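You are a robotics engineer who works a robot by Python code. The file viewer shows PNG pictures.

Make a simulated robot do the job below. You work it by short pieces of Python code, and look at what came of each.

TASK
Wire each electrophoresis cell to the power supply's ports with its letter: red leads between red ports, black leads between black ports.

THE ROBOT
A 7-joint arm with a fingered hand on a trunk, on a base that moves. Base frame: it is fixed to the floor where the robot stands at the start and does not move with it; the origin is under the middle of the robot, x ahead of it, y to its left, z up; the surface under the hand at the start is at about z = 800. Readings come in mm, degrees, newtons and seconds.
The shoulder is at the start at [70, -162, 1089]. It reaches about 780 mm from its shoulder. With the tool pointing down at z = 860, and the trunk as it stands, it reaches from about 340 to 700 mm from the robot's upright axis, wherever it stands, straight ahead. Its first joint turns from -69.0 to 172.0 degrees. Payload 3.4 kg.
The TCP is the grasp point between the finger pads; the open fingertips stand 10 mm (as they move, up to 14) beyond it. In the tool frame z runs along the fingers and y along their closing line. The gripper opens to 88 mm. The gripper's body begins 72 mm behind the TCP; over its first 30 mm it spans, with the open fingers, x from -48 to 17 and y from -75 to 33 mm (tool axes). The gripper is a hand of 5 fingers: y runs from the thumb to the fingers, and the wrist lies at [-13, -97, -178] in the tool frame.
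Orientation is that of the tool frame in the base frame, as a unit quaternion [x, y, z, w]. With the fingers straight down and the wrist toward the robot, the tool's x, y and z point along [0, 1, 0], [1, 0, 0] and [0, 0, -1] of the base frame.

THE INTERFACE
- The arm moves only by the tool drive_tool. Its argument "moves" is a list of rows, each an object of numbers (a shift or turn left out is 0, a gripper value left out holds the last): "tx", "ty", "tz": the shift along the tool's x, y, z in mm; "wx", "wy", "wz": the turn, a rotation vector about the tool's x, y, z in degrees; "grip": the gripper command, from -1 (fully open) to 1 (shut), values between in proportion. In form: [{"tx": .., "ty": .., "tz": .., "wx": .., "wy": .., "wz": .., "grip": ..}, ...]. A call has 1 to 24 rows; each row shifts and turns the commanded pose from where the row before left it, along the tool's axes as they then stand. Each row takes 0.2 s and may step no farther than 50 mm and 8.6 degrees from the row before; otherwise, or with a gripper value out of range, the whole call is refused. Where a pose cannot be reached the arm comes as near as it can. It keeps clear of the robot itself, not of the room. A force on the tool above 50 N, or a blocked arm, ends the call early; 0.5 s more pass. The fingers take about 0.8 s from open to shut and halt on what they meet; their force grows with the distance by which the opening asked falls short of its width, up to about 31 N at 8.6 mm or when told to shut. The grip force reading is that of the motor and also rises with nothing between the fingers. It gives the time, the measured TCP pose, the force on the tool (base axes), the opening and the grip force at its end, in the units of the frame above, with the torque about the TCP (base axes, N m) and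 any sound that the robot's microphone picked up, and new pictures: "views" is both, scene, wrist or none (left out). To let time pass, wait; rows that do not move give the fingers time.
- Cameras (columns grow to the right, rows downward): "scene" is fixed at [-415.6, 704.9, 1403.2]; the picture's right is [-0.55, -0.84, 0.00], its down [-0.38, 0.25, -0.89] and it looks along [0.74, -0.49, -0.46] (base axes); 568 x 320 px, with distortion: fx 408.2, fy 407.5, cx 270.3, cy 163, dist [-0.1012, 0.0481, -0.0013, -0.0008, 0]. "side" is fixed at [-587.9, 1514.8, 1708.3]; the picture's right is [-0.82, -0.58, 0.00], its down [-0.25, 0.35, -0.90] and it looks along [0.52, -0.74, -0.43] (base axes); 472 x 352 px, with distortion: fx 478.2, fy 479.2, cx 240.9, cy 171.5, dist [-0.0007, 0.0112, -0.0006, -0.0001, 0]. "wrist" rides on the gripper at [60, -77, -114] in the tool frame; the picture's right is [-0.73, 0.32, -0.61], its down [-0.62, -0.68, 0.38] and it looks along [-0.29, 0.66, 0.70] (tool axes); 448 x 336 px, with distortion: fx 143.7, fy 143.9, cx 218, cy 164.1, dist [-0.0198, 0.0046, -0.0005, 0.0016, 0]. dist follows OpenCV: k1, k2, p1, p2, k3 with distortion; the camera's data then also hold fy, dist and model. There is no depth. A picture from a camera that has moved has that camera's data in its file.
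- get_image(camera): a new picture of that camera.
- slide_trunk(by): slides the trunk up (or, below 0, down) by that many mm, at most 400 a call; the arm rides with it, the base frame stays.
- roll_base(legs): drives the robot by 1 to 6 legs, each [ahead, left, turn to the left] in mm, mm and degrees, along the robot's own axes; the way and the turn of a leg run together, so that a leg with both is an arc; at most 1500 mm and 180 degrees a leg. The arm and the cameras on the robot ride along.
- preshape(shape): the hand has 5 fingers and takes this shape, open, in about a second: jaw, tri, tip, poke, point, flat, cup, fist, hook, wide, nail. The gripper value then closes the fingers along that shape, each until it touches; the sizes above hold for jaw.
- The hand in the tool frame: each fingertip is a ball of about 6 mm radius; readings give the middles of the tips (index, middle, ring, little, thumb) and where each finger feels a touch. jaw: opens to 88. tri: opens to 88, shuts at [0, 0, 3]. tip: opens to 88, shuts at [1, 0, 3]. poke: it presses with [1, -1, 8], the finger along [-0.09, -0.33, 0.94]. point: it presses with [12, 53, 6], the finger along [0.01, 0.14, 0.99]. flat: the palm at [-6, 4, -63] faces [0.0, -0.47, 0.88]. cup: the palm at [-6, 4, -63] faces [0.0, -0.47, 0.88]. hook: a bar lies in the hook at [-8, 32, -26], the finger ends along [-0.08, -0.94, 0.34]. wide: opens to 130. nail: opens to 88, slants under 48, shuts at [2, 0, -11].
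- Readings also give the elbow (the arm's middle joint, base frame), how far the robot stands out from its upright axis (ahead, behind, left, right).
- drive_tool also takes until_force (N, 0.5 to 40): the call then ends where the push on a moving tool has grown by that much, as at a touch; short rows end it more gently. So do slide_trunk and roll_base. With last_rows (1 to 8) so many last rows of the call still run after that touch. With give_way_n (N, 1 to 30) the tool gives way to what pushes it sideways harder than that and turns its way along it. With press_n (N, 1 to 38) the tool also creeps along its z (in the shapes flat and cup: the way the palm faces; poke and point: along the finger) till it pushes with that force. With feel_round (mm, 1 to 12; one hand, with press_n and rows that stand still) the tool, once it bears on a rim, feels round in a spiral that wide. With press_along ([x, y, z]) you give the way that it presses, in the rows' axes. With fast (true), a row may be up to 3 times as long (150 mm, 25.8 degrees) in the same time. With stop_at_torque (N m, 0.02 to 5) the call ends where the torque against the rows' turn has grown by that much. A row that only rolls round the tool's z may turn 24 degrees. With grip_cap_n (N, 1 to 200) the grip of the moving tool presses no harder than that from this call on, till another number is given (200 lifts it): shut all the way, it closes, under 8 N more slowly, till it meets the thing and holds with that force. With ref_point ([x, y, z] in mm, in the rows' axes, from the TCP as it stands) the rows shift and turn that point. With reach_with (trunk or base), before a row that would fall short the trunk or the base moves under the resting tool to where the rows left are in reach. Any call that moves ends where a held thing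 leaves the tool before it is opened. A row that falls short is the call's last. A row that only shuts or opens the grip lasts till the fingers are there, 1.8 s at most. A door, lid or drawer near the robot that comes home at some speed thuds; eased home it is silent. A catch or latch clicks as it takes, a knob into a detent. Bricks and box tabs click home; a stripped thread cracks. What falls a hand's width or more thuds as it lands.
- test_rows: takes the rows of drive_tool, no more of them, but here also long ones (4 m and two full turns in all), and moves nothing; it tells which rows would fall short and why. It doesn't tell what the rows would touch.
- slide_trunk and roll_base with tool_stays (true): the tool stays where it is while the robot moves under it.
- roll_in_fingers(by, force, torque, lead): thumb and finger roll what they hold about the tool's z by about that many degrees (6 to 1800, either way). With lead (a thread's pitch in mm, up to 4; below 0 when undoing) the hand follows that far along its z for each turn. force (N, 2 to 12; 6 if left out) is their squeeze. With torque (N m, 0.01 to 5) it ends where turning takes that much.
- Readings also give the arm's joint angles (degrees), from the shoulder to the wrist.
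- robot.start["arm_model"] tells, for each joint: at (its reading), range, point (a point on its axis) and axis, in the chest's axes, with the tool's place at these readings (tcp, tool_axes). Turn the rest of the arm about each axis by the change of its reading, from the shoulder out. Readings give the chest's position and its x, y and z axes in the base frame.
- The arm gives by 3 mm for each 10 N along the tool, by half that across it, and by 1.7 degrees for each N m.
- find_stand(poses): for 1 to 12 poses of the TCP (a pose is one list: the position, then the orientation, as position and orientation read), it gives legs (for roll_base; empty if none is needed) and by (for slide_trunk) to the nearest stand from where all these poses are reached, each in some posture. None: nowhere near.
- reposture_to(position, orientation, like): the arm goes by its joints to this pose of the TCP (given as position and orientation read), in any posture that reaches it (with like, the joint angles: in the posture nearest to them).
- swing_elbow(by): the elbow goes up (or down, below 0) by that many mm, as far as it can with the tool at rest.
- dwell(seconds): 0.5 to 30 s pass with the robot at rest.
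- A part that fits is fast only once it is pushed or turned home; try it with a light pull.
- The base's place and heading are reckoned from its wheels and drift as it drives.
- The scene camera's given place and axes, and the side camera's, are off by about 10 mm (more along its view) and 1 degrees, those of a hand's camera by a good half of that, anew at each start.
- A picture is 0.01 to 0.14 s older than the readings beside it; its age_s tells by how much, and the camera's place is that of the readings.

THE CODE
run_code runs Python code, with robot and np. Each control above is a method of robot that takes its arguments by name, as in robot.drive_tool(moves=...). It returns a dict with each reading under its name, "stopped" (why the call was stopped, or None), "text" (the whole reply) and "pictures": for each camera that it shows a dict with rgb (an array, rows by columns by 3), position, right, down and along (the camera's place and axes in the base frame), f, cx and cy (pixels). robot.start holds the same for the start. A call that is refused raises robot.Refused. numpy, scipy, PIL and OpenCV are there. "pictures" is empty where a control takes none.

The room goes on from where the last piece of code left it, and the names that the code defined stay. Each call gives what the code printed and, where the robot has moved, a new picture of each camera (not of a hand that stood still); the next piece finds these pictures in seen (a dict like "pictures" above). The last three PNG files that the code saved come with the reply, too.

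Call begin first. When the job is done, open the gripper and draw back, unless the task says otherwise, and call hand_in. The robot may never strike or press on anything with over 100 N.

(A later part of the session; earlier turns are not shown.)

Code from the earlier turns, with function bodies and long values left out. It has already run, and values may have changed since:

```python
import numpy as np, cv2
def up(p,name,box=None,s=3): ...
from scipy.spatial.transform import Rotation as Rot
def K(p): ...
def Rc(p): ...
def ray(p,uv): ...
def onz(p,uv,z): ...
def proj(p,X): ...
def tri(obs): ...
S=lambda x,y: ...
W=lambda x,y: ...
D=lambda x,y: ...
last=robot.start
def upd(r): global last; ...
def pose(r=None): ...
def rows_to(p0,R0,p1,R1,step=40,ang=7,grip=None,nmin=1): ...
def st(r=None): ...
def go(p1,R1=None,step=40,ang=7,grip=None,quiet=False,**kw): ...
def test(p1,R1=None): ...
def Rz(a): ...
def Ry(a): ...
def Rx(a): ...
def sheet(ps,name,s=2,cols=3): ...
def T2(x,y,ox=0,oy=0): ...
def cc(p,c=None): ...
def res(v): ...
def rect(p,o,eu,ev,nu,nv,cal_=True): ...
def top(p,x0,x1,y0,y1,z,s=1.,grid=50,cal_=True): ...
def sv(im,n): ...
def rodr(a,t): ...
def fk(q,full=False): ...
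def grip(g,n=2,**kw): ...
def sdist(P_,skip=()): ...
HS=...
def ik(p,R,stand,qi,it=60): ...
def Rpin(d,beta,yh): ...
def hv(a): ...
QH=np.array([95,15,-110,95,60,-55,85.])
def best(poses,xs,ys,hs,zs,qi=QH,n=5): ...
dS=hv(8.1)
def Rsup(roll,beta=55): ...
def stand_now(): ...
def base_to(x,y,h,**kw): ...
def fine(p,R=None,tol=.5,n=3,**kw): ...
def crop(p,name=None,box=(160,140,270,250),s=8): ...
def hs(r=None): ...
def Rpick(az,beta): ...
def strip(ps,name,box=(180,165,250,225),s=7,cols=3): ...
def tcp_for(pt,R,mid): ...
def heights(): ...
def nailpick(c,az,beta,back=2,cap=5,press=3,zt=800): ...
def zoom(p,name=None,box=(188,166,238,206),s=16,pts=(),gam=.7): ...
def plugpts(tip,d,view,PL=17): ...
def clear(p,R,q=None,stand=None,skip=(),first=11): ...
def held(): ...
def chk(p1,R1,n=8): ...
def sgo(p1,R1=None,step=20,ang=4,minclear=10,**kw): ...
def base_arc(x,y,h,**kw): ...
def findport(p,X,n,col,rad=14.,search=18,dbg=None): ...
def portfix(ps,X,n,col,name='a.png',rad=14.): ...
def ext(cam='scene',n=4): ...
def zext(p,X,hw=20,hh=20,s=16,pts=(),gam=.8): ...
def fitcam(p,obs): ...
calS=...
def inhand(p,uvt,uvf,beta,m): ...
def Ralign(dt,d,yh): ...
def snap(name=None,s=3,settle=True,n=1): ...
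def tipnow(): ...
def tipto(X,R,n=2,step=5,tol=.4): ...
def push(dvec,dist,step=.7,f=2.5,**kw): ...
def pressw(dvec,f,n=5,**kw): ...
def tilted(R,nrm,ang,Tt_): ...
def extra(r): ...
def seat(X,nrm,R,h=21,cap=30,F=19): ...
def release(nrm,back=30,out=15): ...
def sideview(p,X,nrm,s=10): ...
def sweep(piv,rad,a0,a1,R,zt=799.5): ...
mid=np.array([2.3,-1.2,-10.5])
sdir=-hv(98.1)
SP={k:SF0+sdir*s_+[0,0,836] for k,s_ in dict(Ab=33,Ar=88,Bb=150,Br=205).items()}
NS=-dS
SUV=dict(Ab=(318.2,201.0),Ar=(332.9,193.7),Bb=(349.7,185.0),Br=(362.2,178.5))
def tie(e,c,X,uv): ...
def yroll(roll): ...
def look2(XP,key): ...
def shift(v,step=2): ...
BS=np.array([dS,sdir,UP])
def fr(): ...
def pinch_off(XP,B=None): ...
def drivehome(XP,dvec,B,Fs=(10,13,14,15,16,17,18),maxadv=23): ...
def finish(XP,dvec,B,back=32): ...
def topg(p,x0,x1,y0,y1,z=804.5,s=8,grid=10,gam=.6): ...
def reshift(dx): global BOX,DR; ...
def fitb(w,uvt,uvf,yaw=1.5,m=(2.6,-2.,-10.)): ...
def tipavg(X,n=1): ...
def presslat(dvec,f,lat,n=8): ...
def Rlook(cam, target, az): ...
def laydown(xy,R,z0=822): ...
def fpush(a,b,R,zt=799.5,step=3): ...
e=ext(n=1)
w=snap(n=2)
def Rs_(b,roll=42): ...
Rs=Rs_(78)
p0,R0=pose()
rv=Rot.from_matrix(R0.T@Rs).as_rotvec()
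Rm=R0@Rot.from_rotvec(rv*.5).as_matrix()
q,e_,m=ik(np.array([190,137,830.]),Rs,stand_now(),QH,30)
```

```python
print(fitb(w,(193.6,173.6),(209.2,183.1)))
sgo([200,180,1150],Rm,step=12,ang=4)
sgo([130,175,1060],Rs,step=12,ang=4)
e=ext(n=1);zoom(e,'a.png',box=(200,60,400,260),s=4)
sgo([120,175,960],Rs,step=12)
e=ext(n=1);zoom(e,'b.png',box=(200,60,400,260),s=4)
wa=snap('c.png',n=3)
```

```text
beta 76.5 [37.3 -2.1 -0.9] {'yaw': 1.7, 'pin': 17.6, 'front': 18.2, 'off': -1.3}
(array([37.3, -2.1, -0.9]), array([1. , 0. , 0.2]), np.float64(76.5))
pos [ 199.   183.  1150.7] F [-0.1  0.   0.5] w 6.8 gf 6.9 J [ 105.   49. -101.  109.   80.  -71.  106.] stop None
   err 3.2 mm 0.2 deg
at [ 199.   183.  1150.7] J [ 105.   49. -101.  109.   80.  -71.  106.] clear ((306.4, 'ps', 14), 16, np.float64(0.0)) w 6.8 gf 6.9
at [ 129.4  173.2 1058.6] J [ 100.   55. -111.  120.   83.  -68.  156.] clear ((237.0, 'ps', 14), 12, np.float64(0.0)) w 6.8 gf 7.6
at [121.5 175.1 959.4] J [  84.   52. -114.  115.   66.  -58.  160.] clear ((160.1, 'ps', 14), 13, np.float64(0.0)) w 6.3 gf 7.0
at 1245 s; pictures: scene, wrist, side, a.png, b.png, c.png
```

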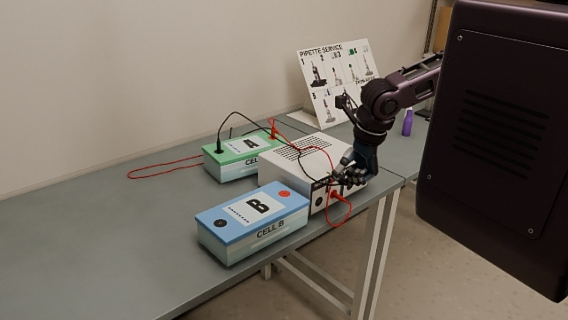

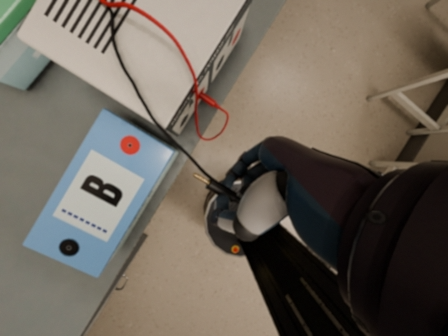

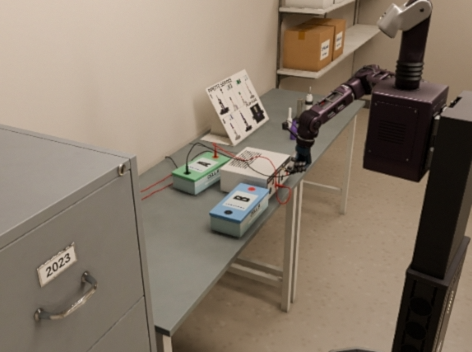

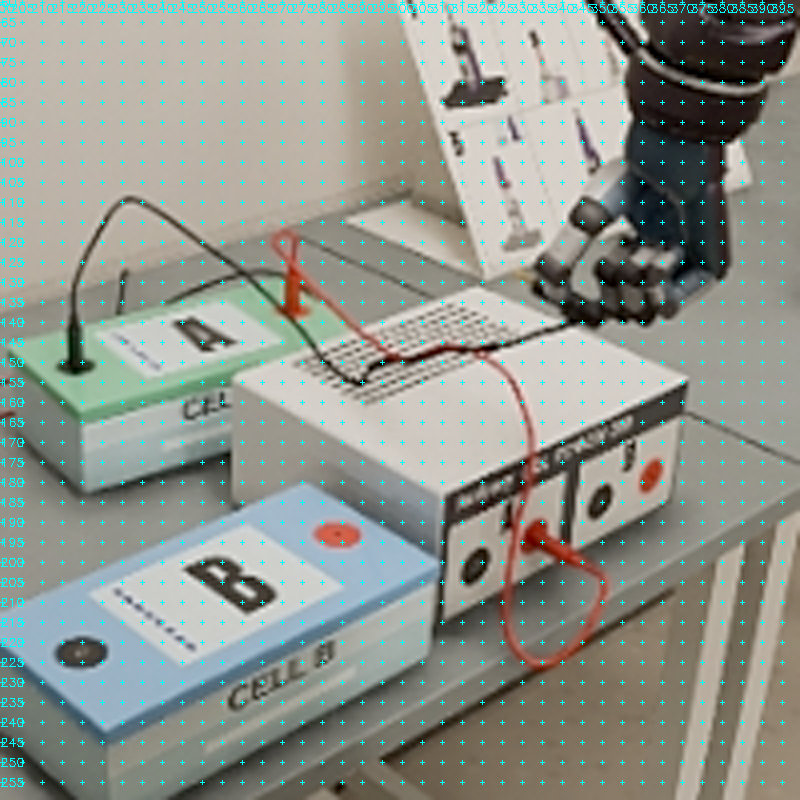

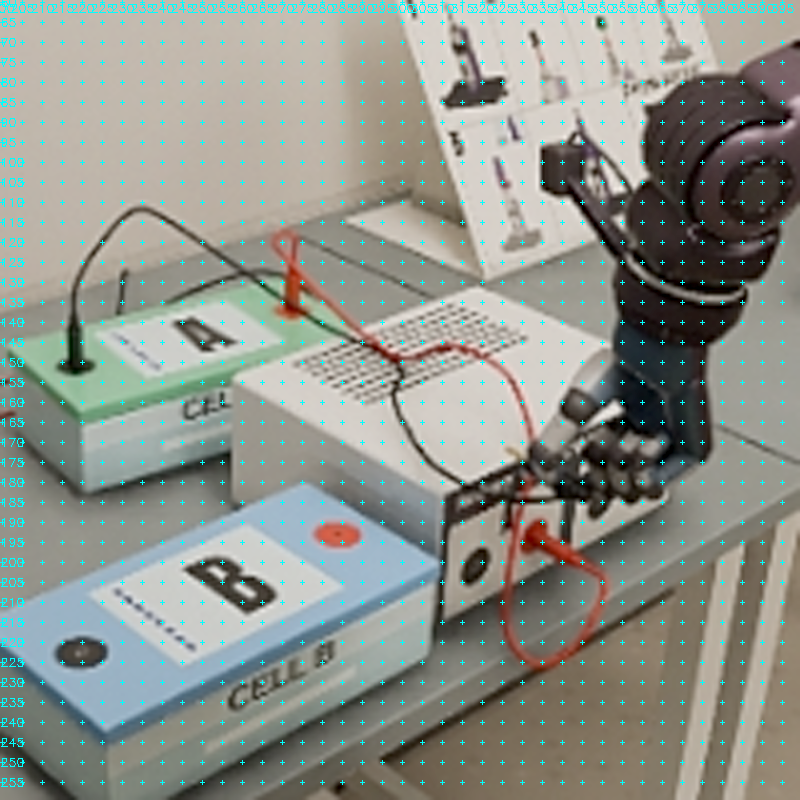

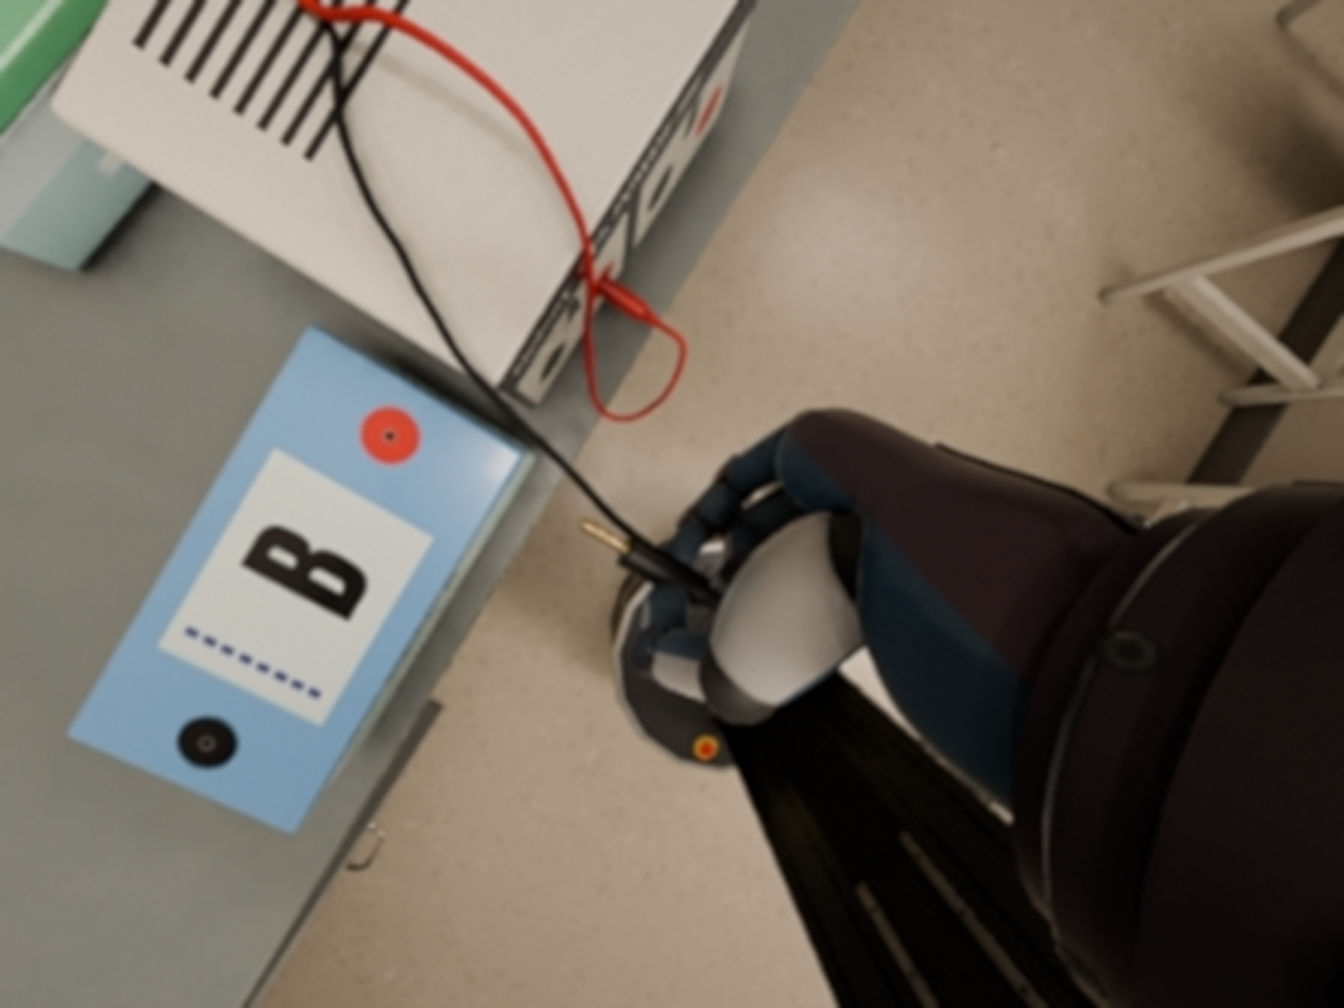

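```python
sgo([118,175,900],Rs,step=8)
wb=snap(n=3)
sgo([122,150,850],Rs,step=8)
wc=snap('c.png',n=3)
e=ext(n=2);zoom(e,'b.png',box=(270,130,390,250),s=7)
XP=portfix([wb,wc],SP['Ab']+[0,0,2],NS,'k',name='a.png')
```

```text
at [117.9 176.6 899.2] J [  77.   49. -114.  110.   60.  -53.  162.] clear ((123.8, 'ps', 14), 13, np.float64(0.0)) w 6.3 gf 7.0
at [121.4 149.1 852.2] J [  72.   48. -116.  100.   60.  -45.  156.] clear ((97.2, 'ps', 17), 13, np.float64(0.0)) w 6.3 gf 7.3
  on plane [226.3 131.7 831.7] r 13.6 n 90 res 0.11
  on plane [226.3 131.4 841.5] r 12.9 n 90 res 0.08
  triangulated [225.1 132.1 840.5] [1.6 1.6]
at 1250 s; pictures: scene, wrist, side, c.png, b.png, a.png
```

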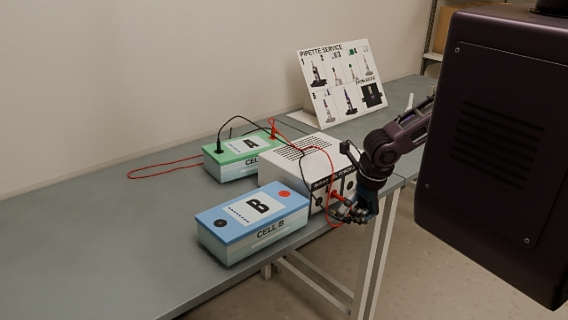

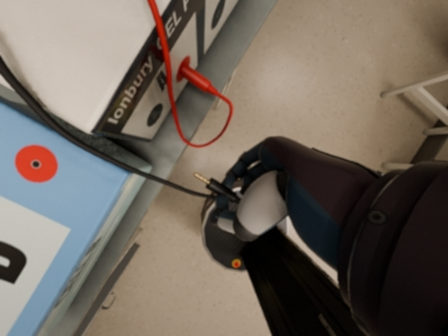

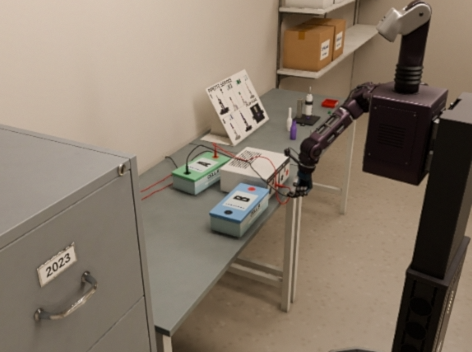

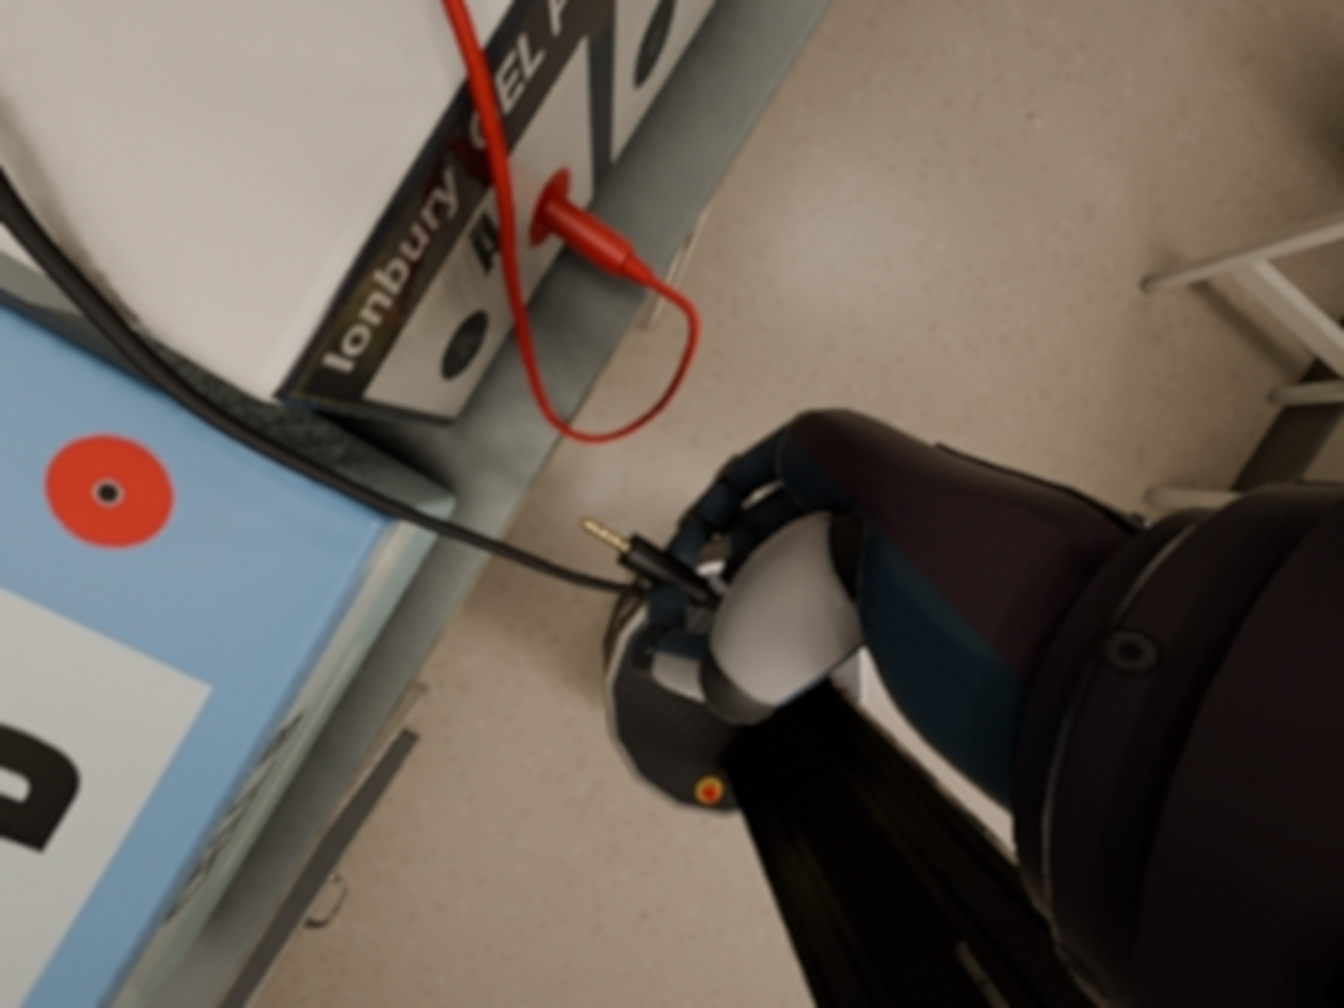

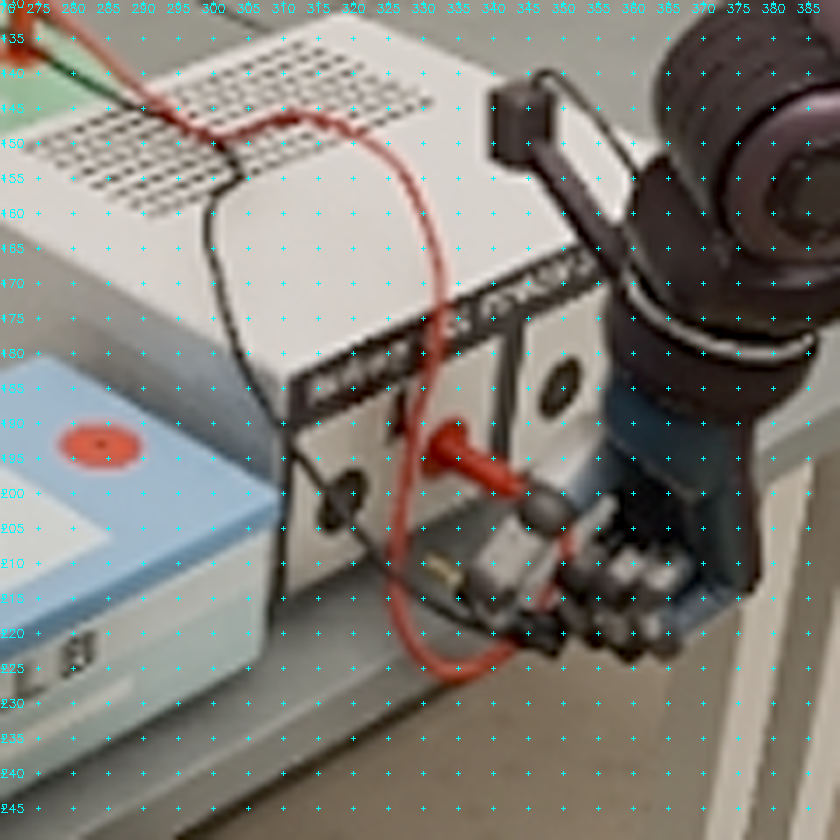

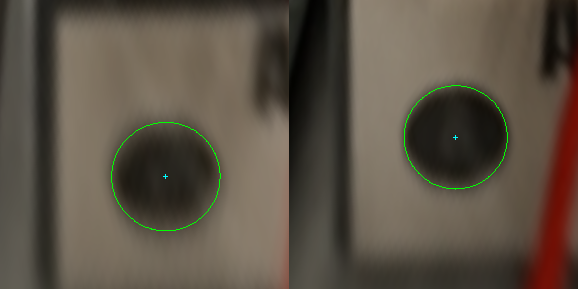

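```python
def fing(opn=0):
    I=np.array([[3,7+opn,-10,6],[3,24+opn*.8,-12,7],[7,31+opn*.5,-30,8],[10,30,-55,9],[10,26,-78,11]],float)
    T=np.array([[2,-12-opn,-12,6],[0,-21-opn*.8,-14,8],[3,-30-opn*.5,-40,10],[5,-30,-65,14]],float)
    out=[]
    for C in (I,T):
        for a,b in zip(C[:-1],C[1:]): out+= [a+(b-a)*t for t in np.linspace(0,1,5)]
    return np.vstack([out,HS[4:11]])
def plugclear(R,XP,XO,n,opn=0,depth=17.):
    F=fing(opn);P_=(F[:,:3]-[3,-2,-10])@R.T+XP+n*depth;v=P_-XO;a=np.clip(v@n,0,45);d=np.linalg.norm(v-a[:,None]*n,axis=1)-F[:,3]-np.where(a<31,5.5,3.5)
    return d.min().round(1),((P_-XP)@n-F[:,3]).min().round(1)
XR=XP+54.6*sdir
for roll in (42,30,20,10,0,-10):
    print(roll,plugclear(Rs_(77,roll),XP,XR,NS),plugclear(Rs_(77,roll),XP,XR,NS,8))
for roll in (15,5):
    R_=Rs_(77,roll);print('roll',roll)
    o=best([(tcp_for(XP+NS*17,R_,mid),R_),(tcp_for(XP+NS*70,R_,mid),R_)],[-400,-320,-250],[310,400,500],[0,-15,-30],[1200,1290],qi=np.array(last['joint angles']),n=6)
```

```text
42 (np.float64(-5.5), np.float64(9.6)) (np.float64(-6.9), np.float64(9.6))
30 (np.float64(0.8), np.float64(9.6)) (np.float64(-2.2), np.float64(9.6))
20 (np.float64(4.9), np.float64(9.6)) (np.float64(0.9), np.float64(9.6))
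10 (np.float64(10.0), np.float64(9.6)) (np.float64(5.7), np.float64(9.6))
0 (np.float64(14.5), np.float64(9.6)) (np.float64(9.3), np.float64(9.6))
-10 (np.float64(17.5), np.float64(9.6)) (np.float64(11.7), np.float64(9.6))
roll 15
(np.float64(31.3), (-320, 500, 0, 1290), (25.0, 'ps', 14), [array([  68.,   47., -114.,   65.,   58.,  -47.,  132.]), array([  66.,   56., -113.,   80.,   48.,  -50.,  140.])])
(np.float64(30.1), (-320, 500, -15, 1290), (25.0, 'ps', 14), [array([  69.,   24., -113.,   49.,   64.,  -48.,  120.]), array([  70.,   36., -114.,   69.,   53.,  -51.,  132.])])
(np.float64(26.4), (-400, 400, 0, 1290), (25.0, 'ps', 14), [array([  68.,   24., -113.,   40.,   70.,  -51.,  124.]), array([  69.,   36., -114.,   65.,   58.,  -55.,  140.])])
(np.float64(25.9), (-250, 500, -30, 1290), (25.0, 'ps', 14), [array([  69.,   17., -114.,   60.,   55.,  -52.,  126.]), array([  70.,   27., -115.,   77.,   47.,  -55.,  134.])])
(np.float64(25.6), (-400, 500, 0, 1200), (25.0, 'ps', 14), [array([  79.,   40., -114.,   51.,   76.,  -54.,  113.]), array([  82.,   51., -116.,   72.,   66.,  -55.,  125.])])
(np.float64(25.1), (-250, 500, -15, 1290), (25.0, 'ps', 14), [array([  69.,   38., -114.,   75.,   50.,  -53.,  137.]), array([  67.,   47., -113.,   88.,   41.,  -56.,  142.])])
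roll 5
(np.float64(21.5), (-320, 500, -15, 1290), (24.7, 'ps', 14), [array([  68.,   23., -115.,   52.,   50.,  -54.,  132.]), array([  69.,   33., -115.,   71.,   42.,  -59.,  141.])])
(np.float64(21.0), (-320, 500, 0, 1290), (24.7, 'ps', 14), [array([  67.,   45., -114.,   68.,   46.,  -56.,  142.]), array([  65.,   54., -113.,   82.,   37.,  -60.,  149.])])
(np.float64(20.9), (-400, 500, 0, 1290), (24.7, 'ps', 14), [array([  63.,   24., -112.,   23.,   69.,  -45.,  113.]), array([  67.,   40., -115.,   57.,   52.,  -52.,  135.])])
(np.float64(20.7), (-400, 500, -15, 1200), (24.7, 'ps', 14), [array([  75.,   10., -113.,   27.,   69.,  -56.,  107.]), array([  81.,   25., -118.,   60.,   59.,  -60.,  127.])])
(np.float64(19.2), (-400, 500, 0, 1200), (24.7, 'ps', 14), [array([  80.,   38., -117.,   56.,   63.,  -58.,  125.]), array([  82.,   49., -118.,   75.,   54.,  -62.,  135.])])
(np.float64(18.1), (-400, 400, 0, 1290), (24.7, 'ps', 14), [array([  67.,   21., -115.,   41.,   59.,  -57.,  133.]), array([  69.,   32., -116.,   66.,   49.,  -63.,  147.])])
at 1250 s; pictures: none, as the robot has not moved
```

```python
base_arc(-385,405,0,tool_stays=True);st()
Rs=Rs_(78,12)
sgo([135,140,845],Rs,step=8,ang=3)
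wa=snap(n=3)
sgo([150,125,832],Rs,step=8,ang=3)
wb=snap('c.png',n=3)
e=ext(n=2);zoom(e,'b.png',box=(270,130,390,250),s=7)
XP=portfix([wa,wb],XP,NS,'k',name='a.png')
```

```text
base [-383.0, 400.7, 0.1] None tcp [120.5, 149.7, 849.9] w 6.3
pos [120.5 149.7 849.9] F [ 1.  -0.3  0. ] w 6.3 gf 7.0 J [  72.   49. -115.   76.   88.  -40.  120.] stop None
at [134.6 142.3 845.1] J [  75.   39. -120.   81.   52.  -62.  153.] clear ((86.3, 'ps', 17), 17, np.float64(0.0)) w 6.3 gf 7.0
pos [151.  122.8 834.9] F [-0.2 -0.2 -0.8] w 6.3 gf 7.5 J [  72.   37. -120.   73.   55.  -58.  147.] stop None
   err 3.8 mm 0.4 deg
at [151.  122.8 834.9] J [  72.   37. -120.   73.   55.  -58.  147.] clear ((64.8, 'ps', 17), 19, np.float64(0.0)) w 6.3 gf 7.5
  on plane [225.5 129.7 839. ] r 13.3 n 90 res 0.11
  on plane [225.3 130.6 838.1] r 13.2 n 90 res 0.16
  triangulated [221.8 134.5 849. ] [0.3 0.3]
at 1260 s; pictures: scene, wrist, side, c.png, b.png, a.png
```

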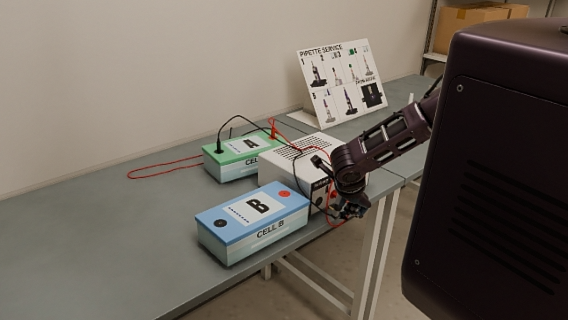

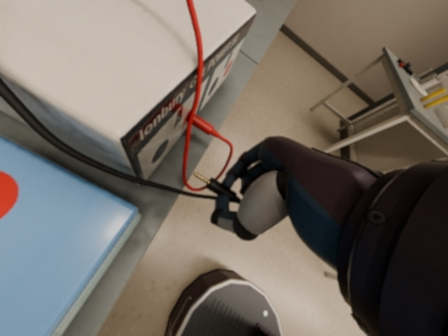

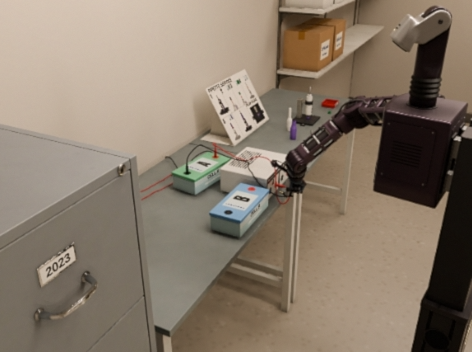

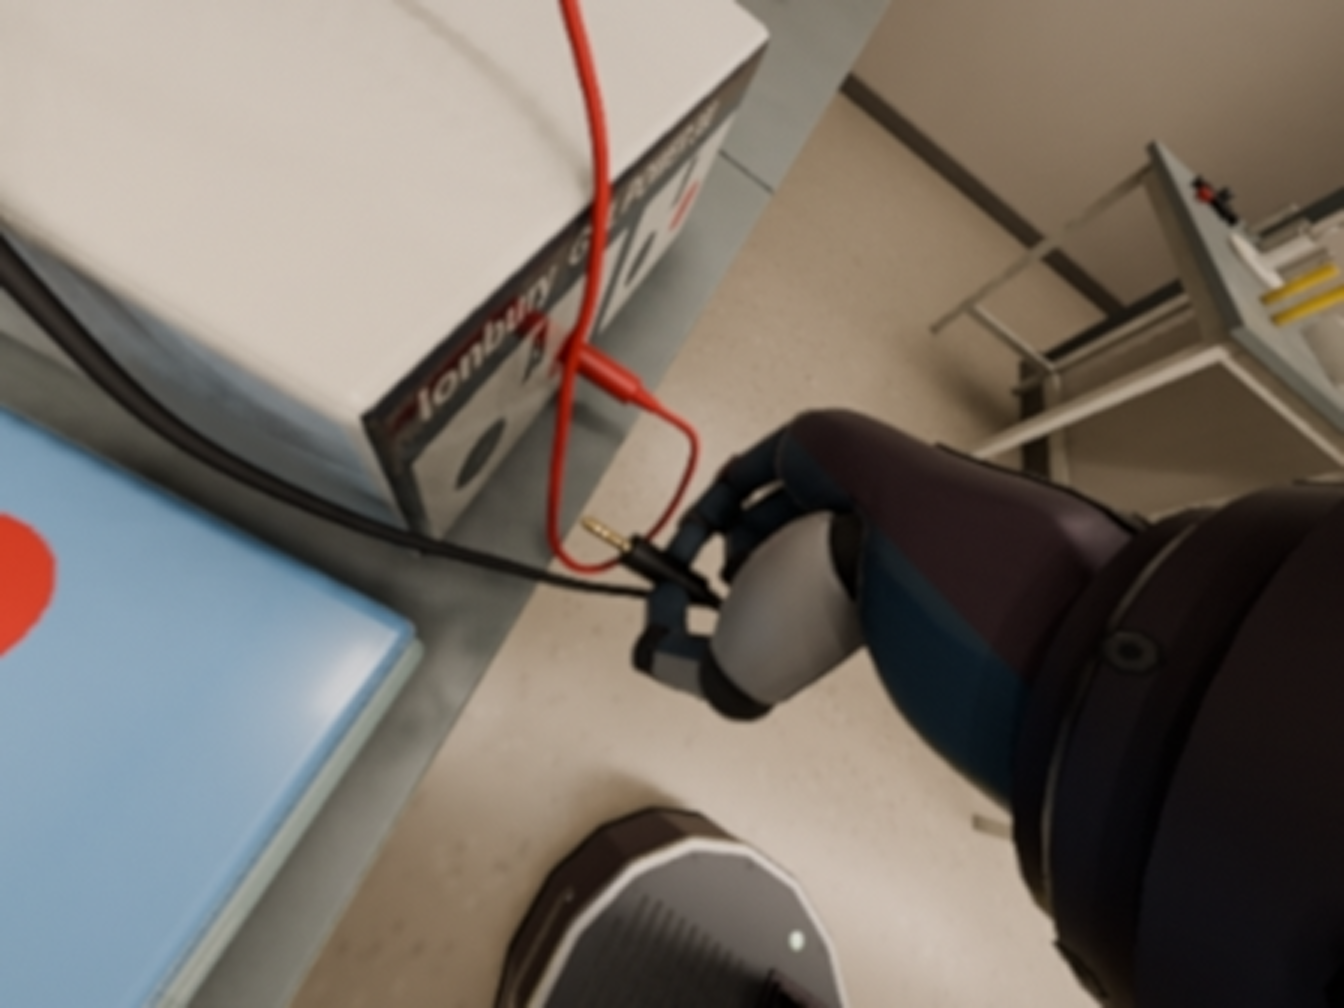

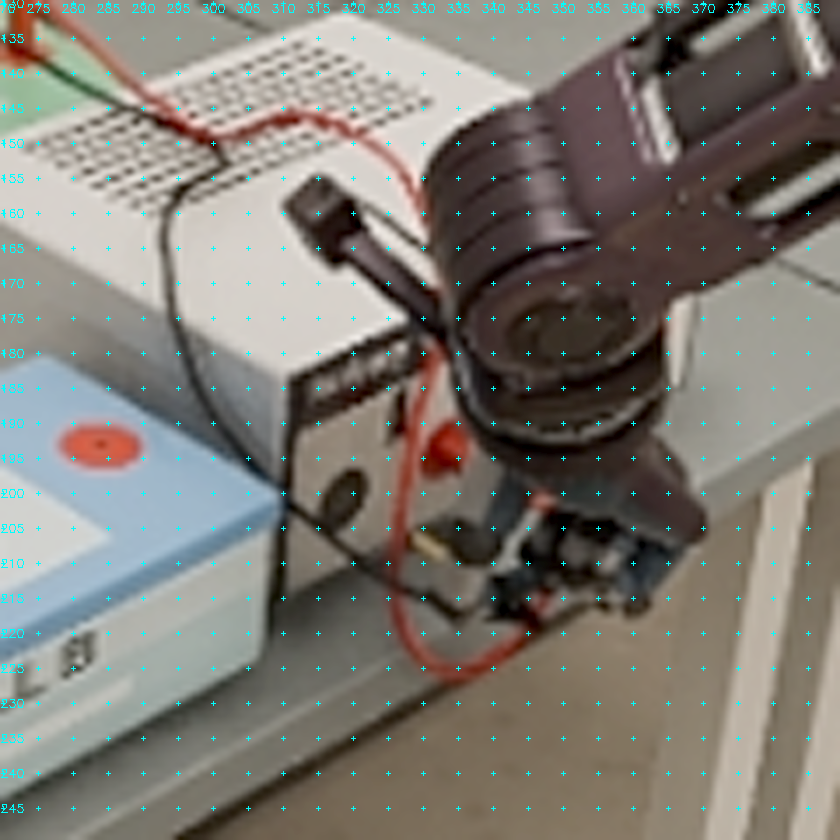

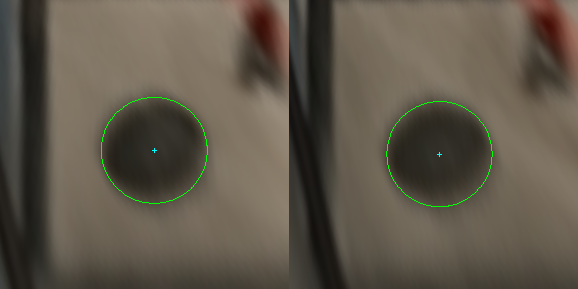

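```python
XP=np.array([224.9,130.8,840.])
w=snap(n=3);e=ext(n=4);qs=tie(e,calS,XP,SUV['Ab'])
Tt=np.array([37.3,-2.1,-0.9]);Tw=w['R']@Tt+w['tcp']
sv(np.hstack([zoom(w,s=16,box=(185,160,230,200),pts=proj(cc(w),[Tw])),zoom(e,s=20,box=(310,190,345,222),pts=proj(qs,[Tw,XP]))]),'a.png')
print(proj(cc(w),[Tw]),proj(qs,[Tw]))
```

```text
[[193.5 173.6]] [[328.5 207.5]]
at 1265 s; pictures: scene, wrist, side, a.png
```

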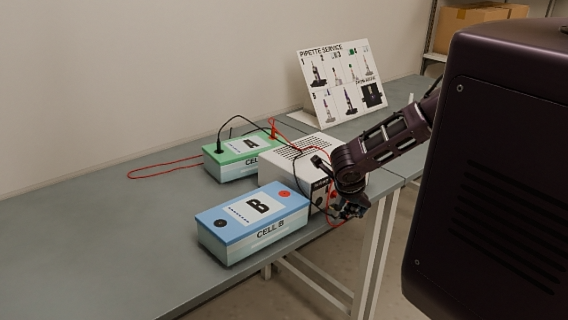

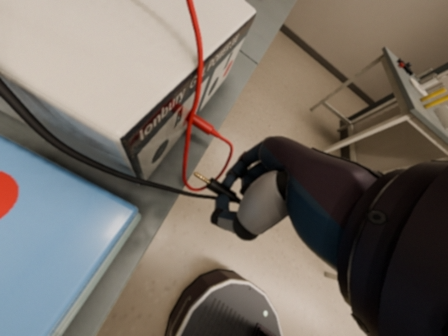

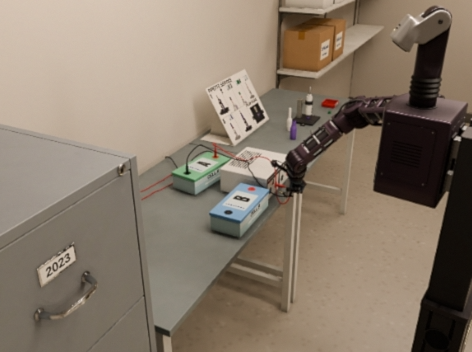

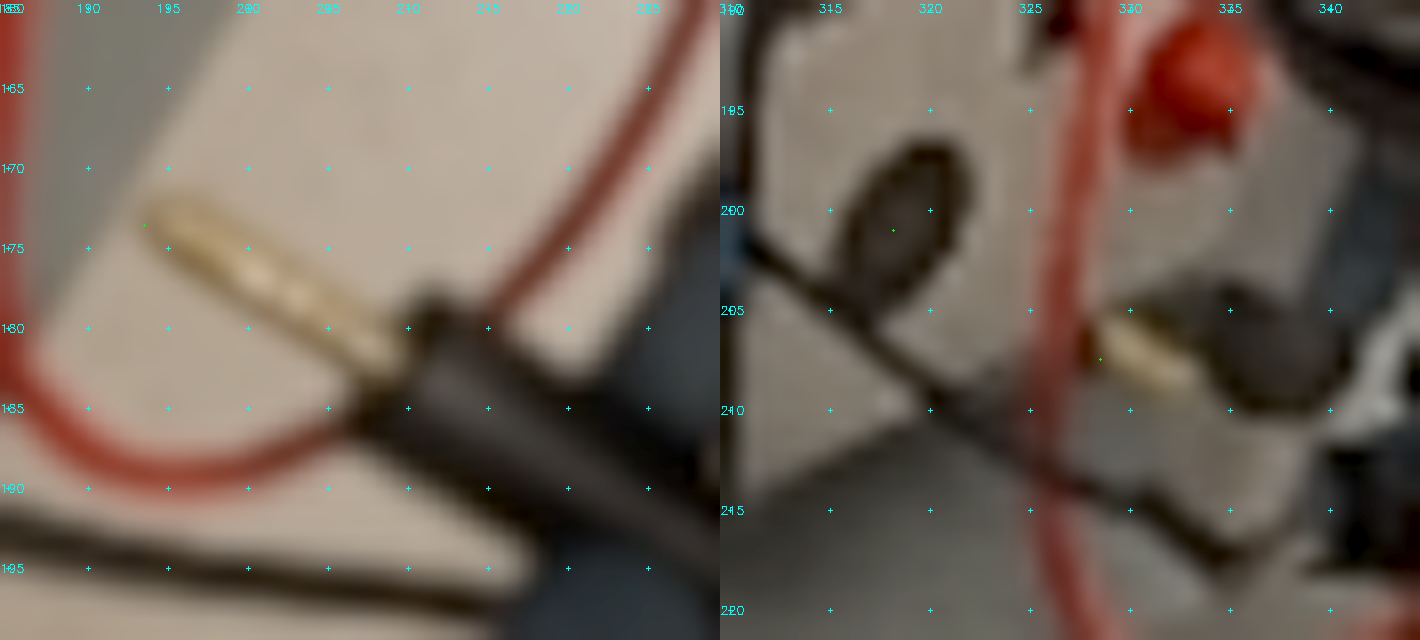

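```python
T_,d_,b_=fitb(w,(193.9,172.3),(209.0,182.3))
X,er=tri([(cc(w),(193.9,172.3)),(qs,(328.3,205.6))]);T2=w['R'].T@(X-w['tcp']);print(T2,er)
Tt=(T_+T2)/2;dt=Tt-np.array([2.6,-2.8,-10]);dt/=np.linalg.norm(dt);print(Tt,dt,np.degrees(np.arctan2(dt[0],dt[2])))
Rs=Ralign(dt,dS,yroll(12))
sgo(XP+NS*25-Rs@Tt,Rs,step=4,ang=2)
go(XP+NS*12-Rs@Tt,Rs,step=3,quiet=True,until_force=3);hs()
w,qs=look2(XP,'Ab')
```

```text
beta 80.5 [38.2 -2.2 -3.2] {'yaw': 1.5, 'pin': 17.4, 'front': 18.9, 'off': -1.5}
[38.9 -4.2 -6. ] [0. 0.]
[38.6 -3.2 -4.6] [ 1.  -0.   0.1] 81.45855676440223
at [163.2 121.6 828.5] J [  71.   33. -118.   64.   62.  -58.  138.] clear ((52.0, 'ps', 17), 21, np.float64(0.0)) w 6.3 gf 7.6
  w 6.3 gf 7.1 tips [[3.0, 7.2, -10.1], [-6.7, -2.2, -48.6], [2.1, -12.1, -12.0]] touch [[3.2, 4.3, -10.3], None, None, None, [1.5, -8.4, -9.8]] F [-1.5, 0.2, -0.9] pos [176.8, 123.5, 828.5] 
tip-port (along,right,up) [-13.   -0.6  -1.5] pred [[193.8991955072906, 172.2992135941917], [182.60252775172899, 163.6774645670876]] [[321.7733922361545, 203.82993857599632]]
at 1272 s; pictures: scene, wrist, side, a.png
```

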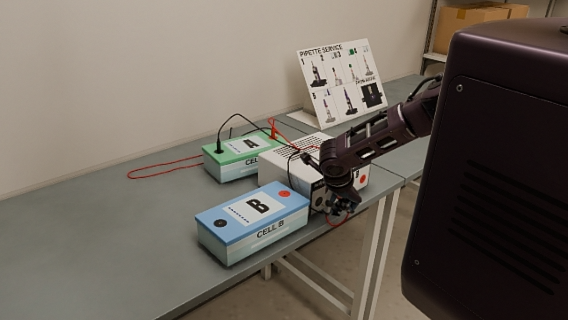

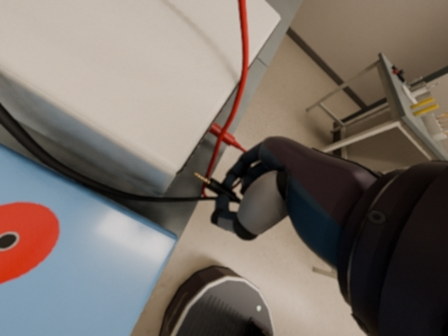

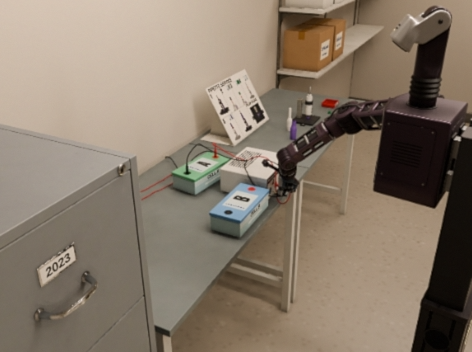

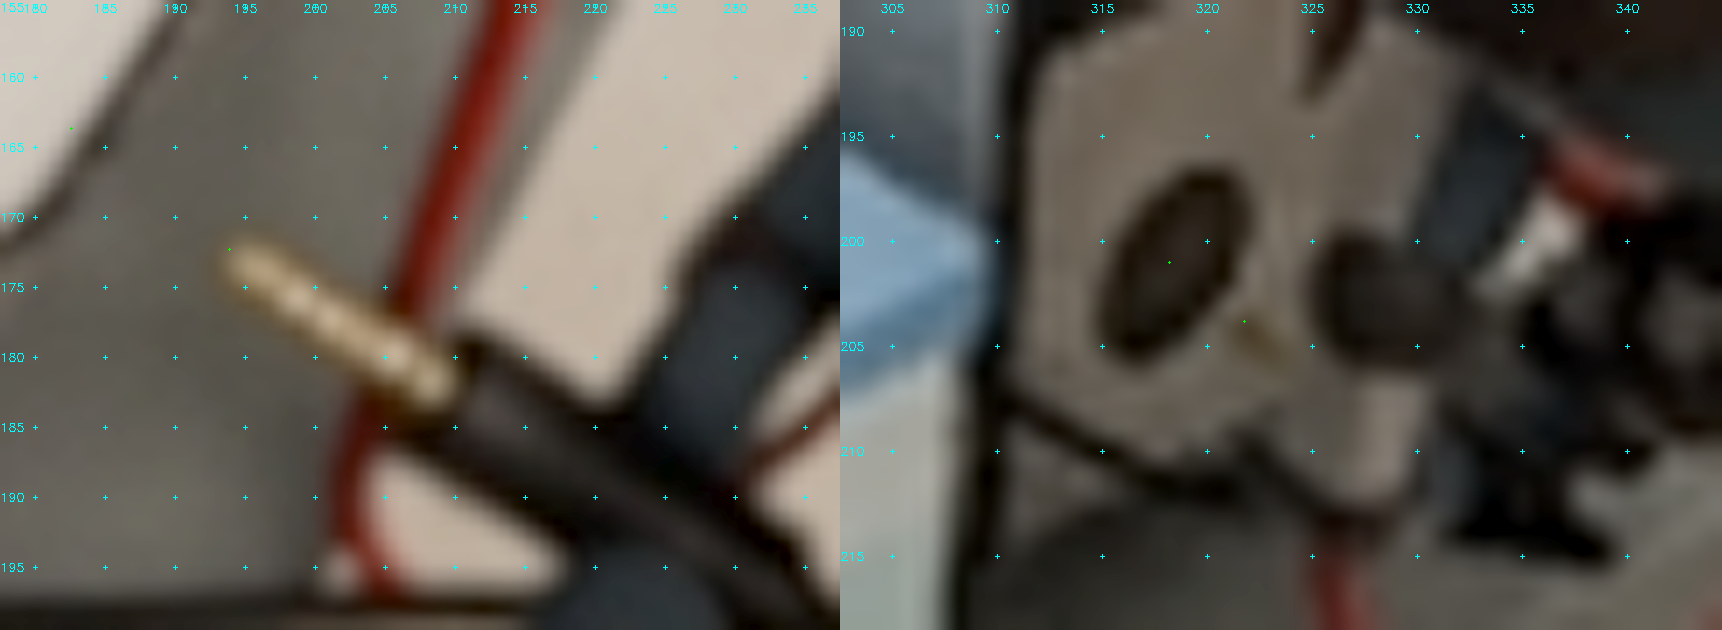

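```python
def aim(XP,dvec,B,gap,it=3,tol=.5):
    for i in range(it):
        upd(robot.dwell(seconds=.5));o=B@(tipnow()-XP);e_=np.array([-gap,0,0])-o
        if np.linalg.norm(e_[1:])<tol and abs(e_[0])<1.5: break
        shift(B.T@e_,1.5)
    upd(robot.dwell(seconds=.5));print('tip',(B@(tipnow()-XP)).round(1))
BS=np.array(BS)
aim(XP,dS,BS,6)
r=push(dS,14,.6,2);upd(robot.dwell(seconds=.5));print(r['stopped'],BS@(tipnow()-XP),BS@np.array(last['mean force']));hs()
w,qs=look2(XP,'Ab')
```

```text
tip [-4.7  0.6 -0.6]
stopped in row 19: the force on the tool changed by as much as was asked; the commanded pose now lies on the row's line, as far along as the tool got [4.1 1.6 0.6] [-2.2  0.2 -0.2]
  w 5.6 gf 9.1 tips [[4.6, 7.1, -10.6], [-6.7, -2.2, -48.6], [2.3, -10.7, -12.4]] touch [[4.6, 3.7, -9.9], None, None, None, [1.8, -7.7, -11.2]] F [-2.16, -0.53, -0.25] pos [192.1, 124.0, 830.1] 
tip-port (along,right,up) [ 5.4 -1.3  0.1] pred [[193.90237610712828, 172.29646878657044], [199.37498084366837, 174.21359101283085]] [[316.2812986972862, 200.25852412822277]]
at 1281 s; pictures: scene, wrist, side, a.png
```

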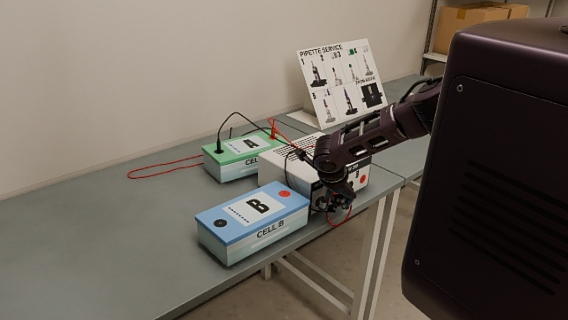

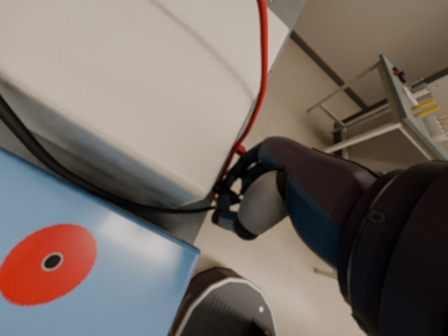

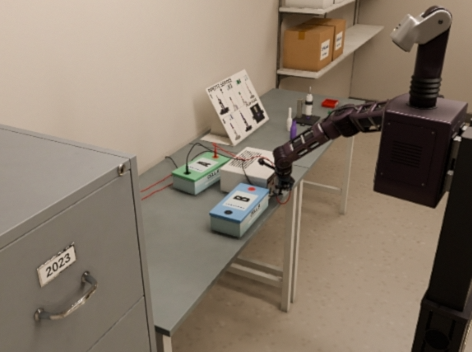

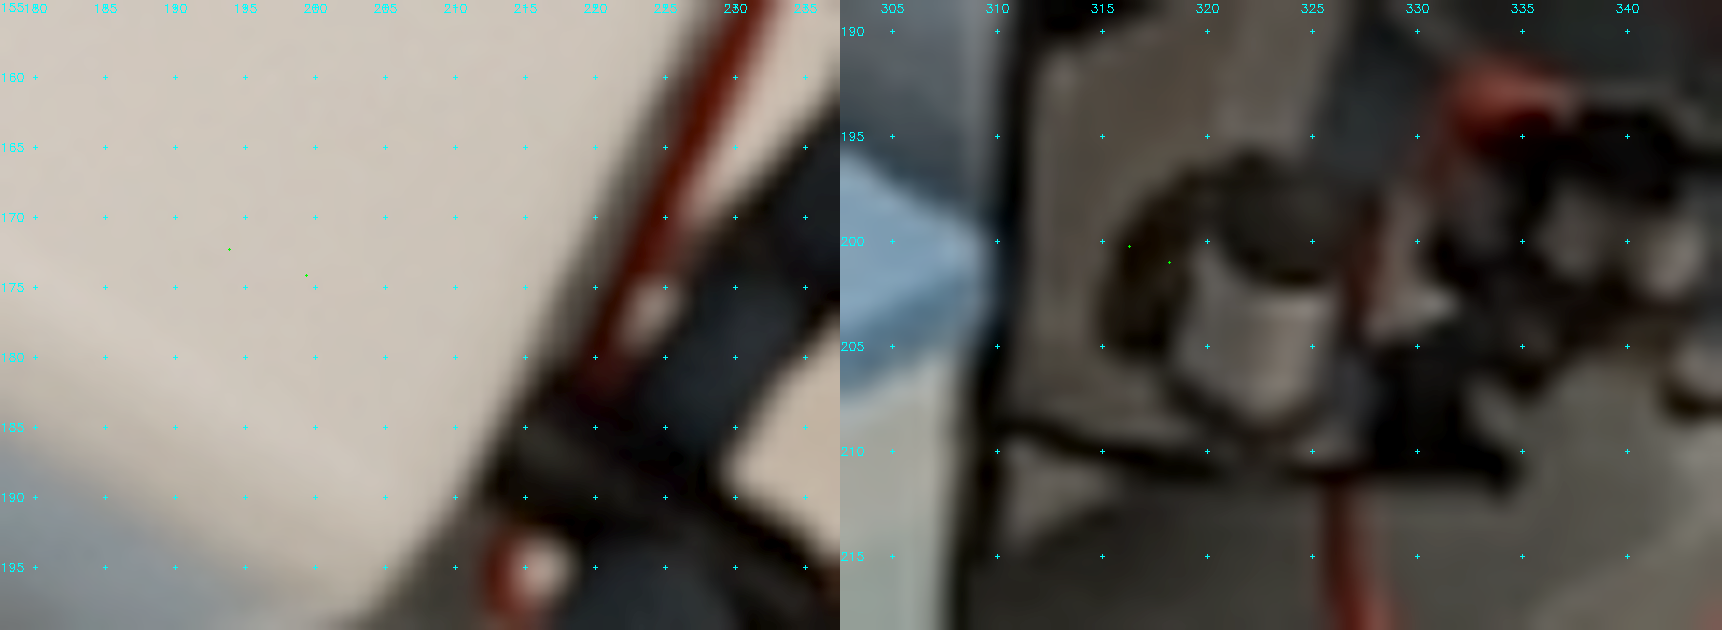

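```python
def depth(XP,B):
    v=[]
    for i in range(2):
        upd(robot.dwell(seconds=.5));v.append(B@(tipnow()-XP))
    return np.mean(v,0).round(1)
d1=depth(XP,BS)
shift(NS*10,1.5);shift([0,0,6],1.5)
r=push(dS,14,.6,1.8);d2=depth(XP,BS);print(d1,d2,BS@np.array(last['mean force']))
shift(NS*5,1.5);shift([0,0,-6],1.5)
r=push(dS,16,.6,1.8);d3=depth(XP,BS);print(d3,BS@np.array(last['mean force']));hs()
```

```text
[4.6 1.3 0.7] [0.2 1.1 6.4] [-1.9  0.1 -0.3]
[0.3 0.8 0.2] [-0.  -0.4 -0.1]
  w 4.3 gf 7.6 tips [[3.2, 5.8, -10.6], [-6.7, -2.2, -48.6], [1.1, -11.1, -12.1]] touch [[1.5, 5.1, -10.1], None, None, None, [2.7, -7.0, -11.7]] F [-0.1, 0.42, -0.1] pos [188.9, 125.0, 830.3]
at 1295 s; pictures: scene, wrist, side
```

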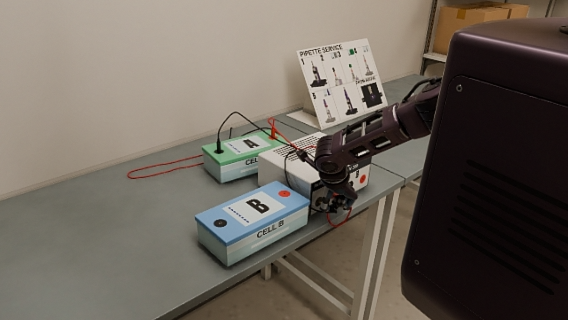

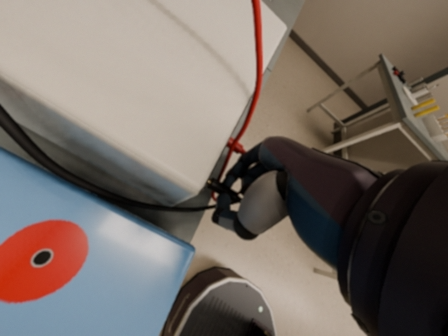

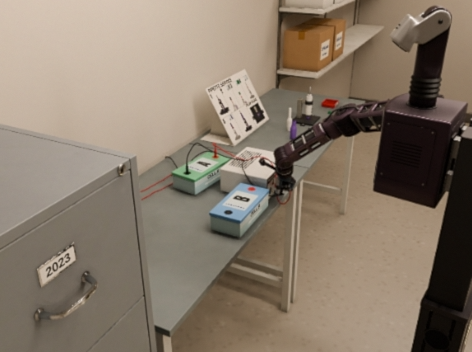

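```python
r=push(dS,10,.6,2.2);d3=depth(XP,BS);print(d3,BS@np.array(last['mean force']));hs();print(pinch_off(XP,BS))
```

```text
[ 5.6  2.5 -0.1] [-1.7 -0.  -0.2]
  w 2.5 gf 7.2 tips [[3.1, 5.4, -9.7], [-6.7, -2.2, -48.6], [1.7, -10.8, -11.5]] touch [[3.0, 4.5, -9.1], None, None, None, [2.4, -5.6, -10.0]] F [-1.72, -0.24, -0.24] pos [193.5, 123.2, 829.4] 
[-30.3   1.8  -0.2]
at 1299 s; pictures: scene, wrist, side
```

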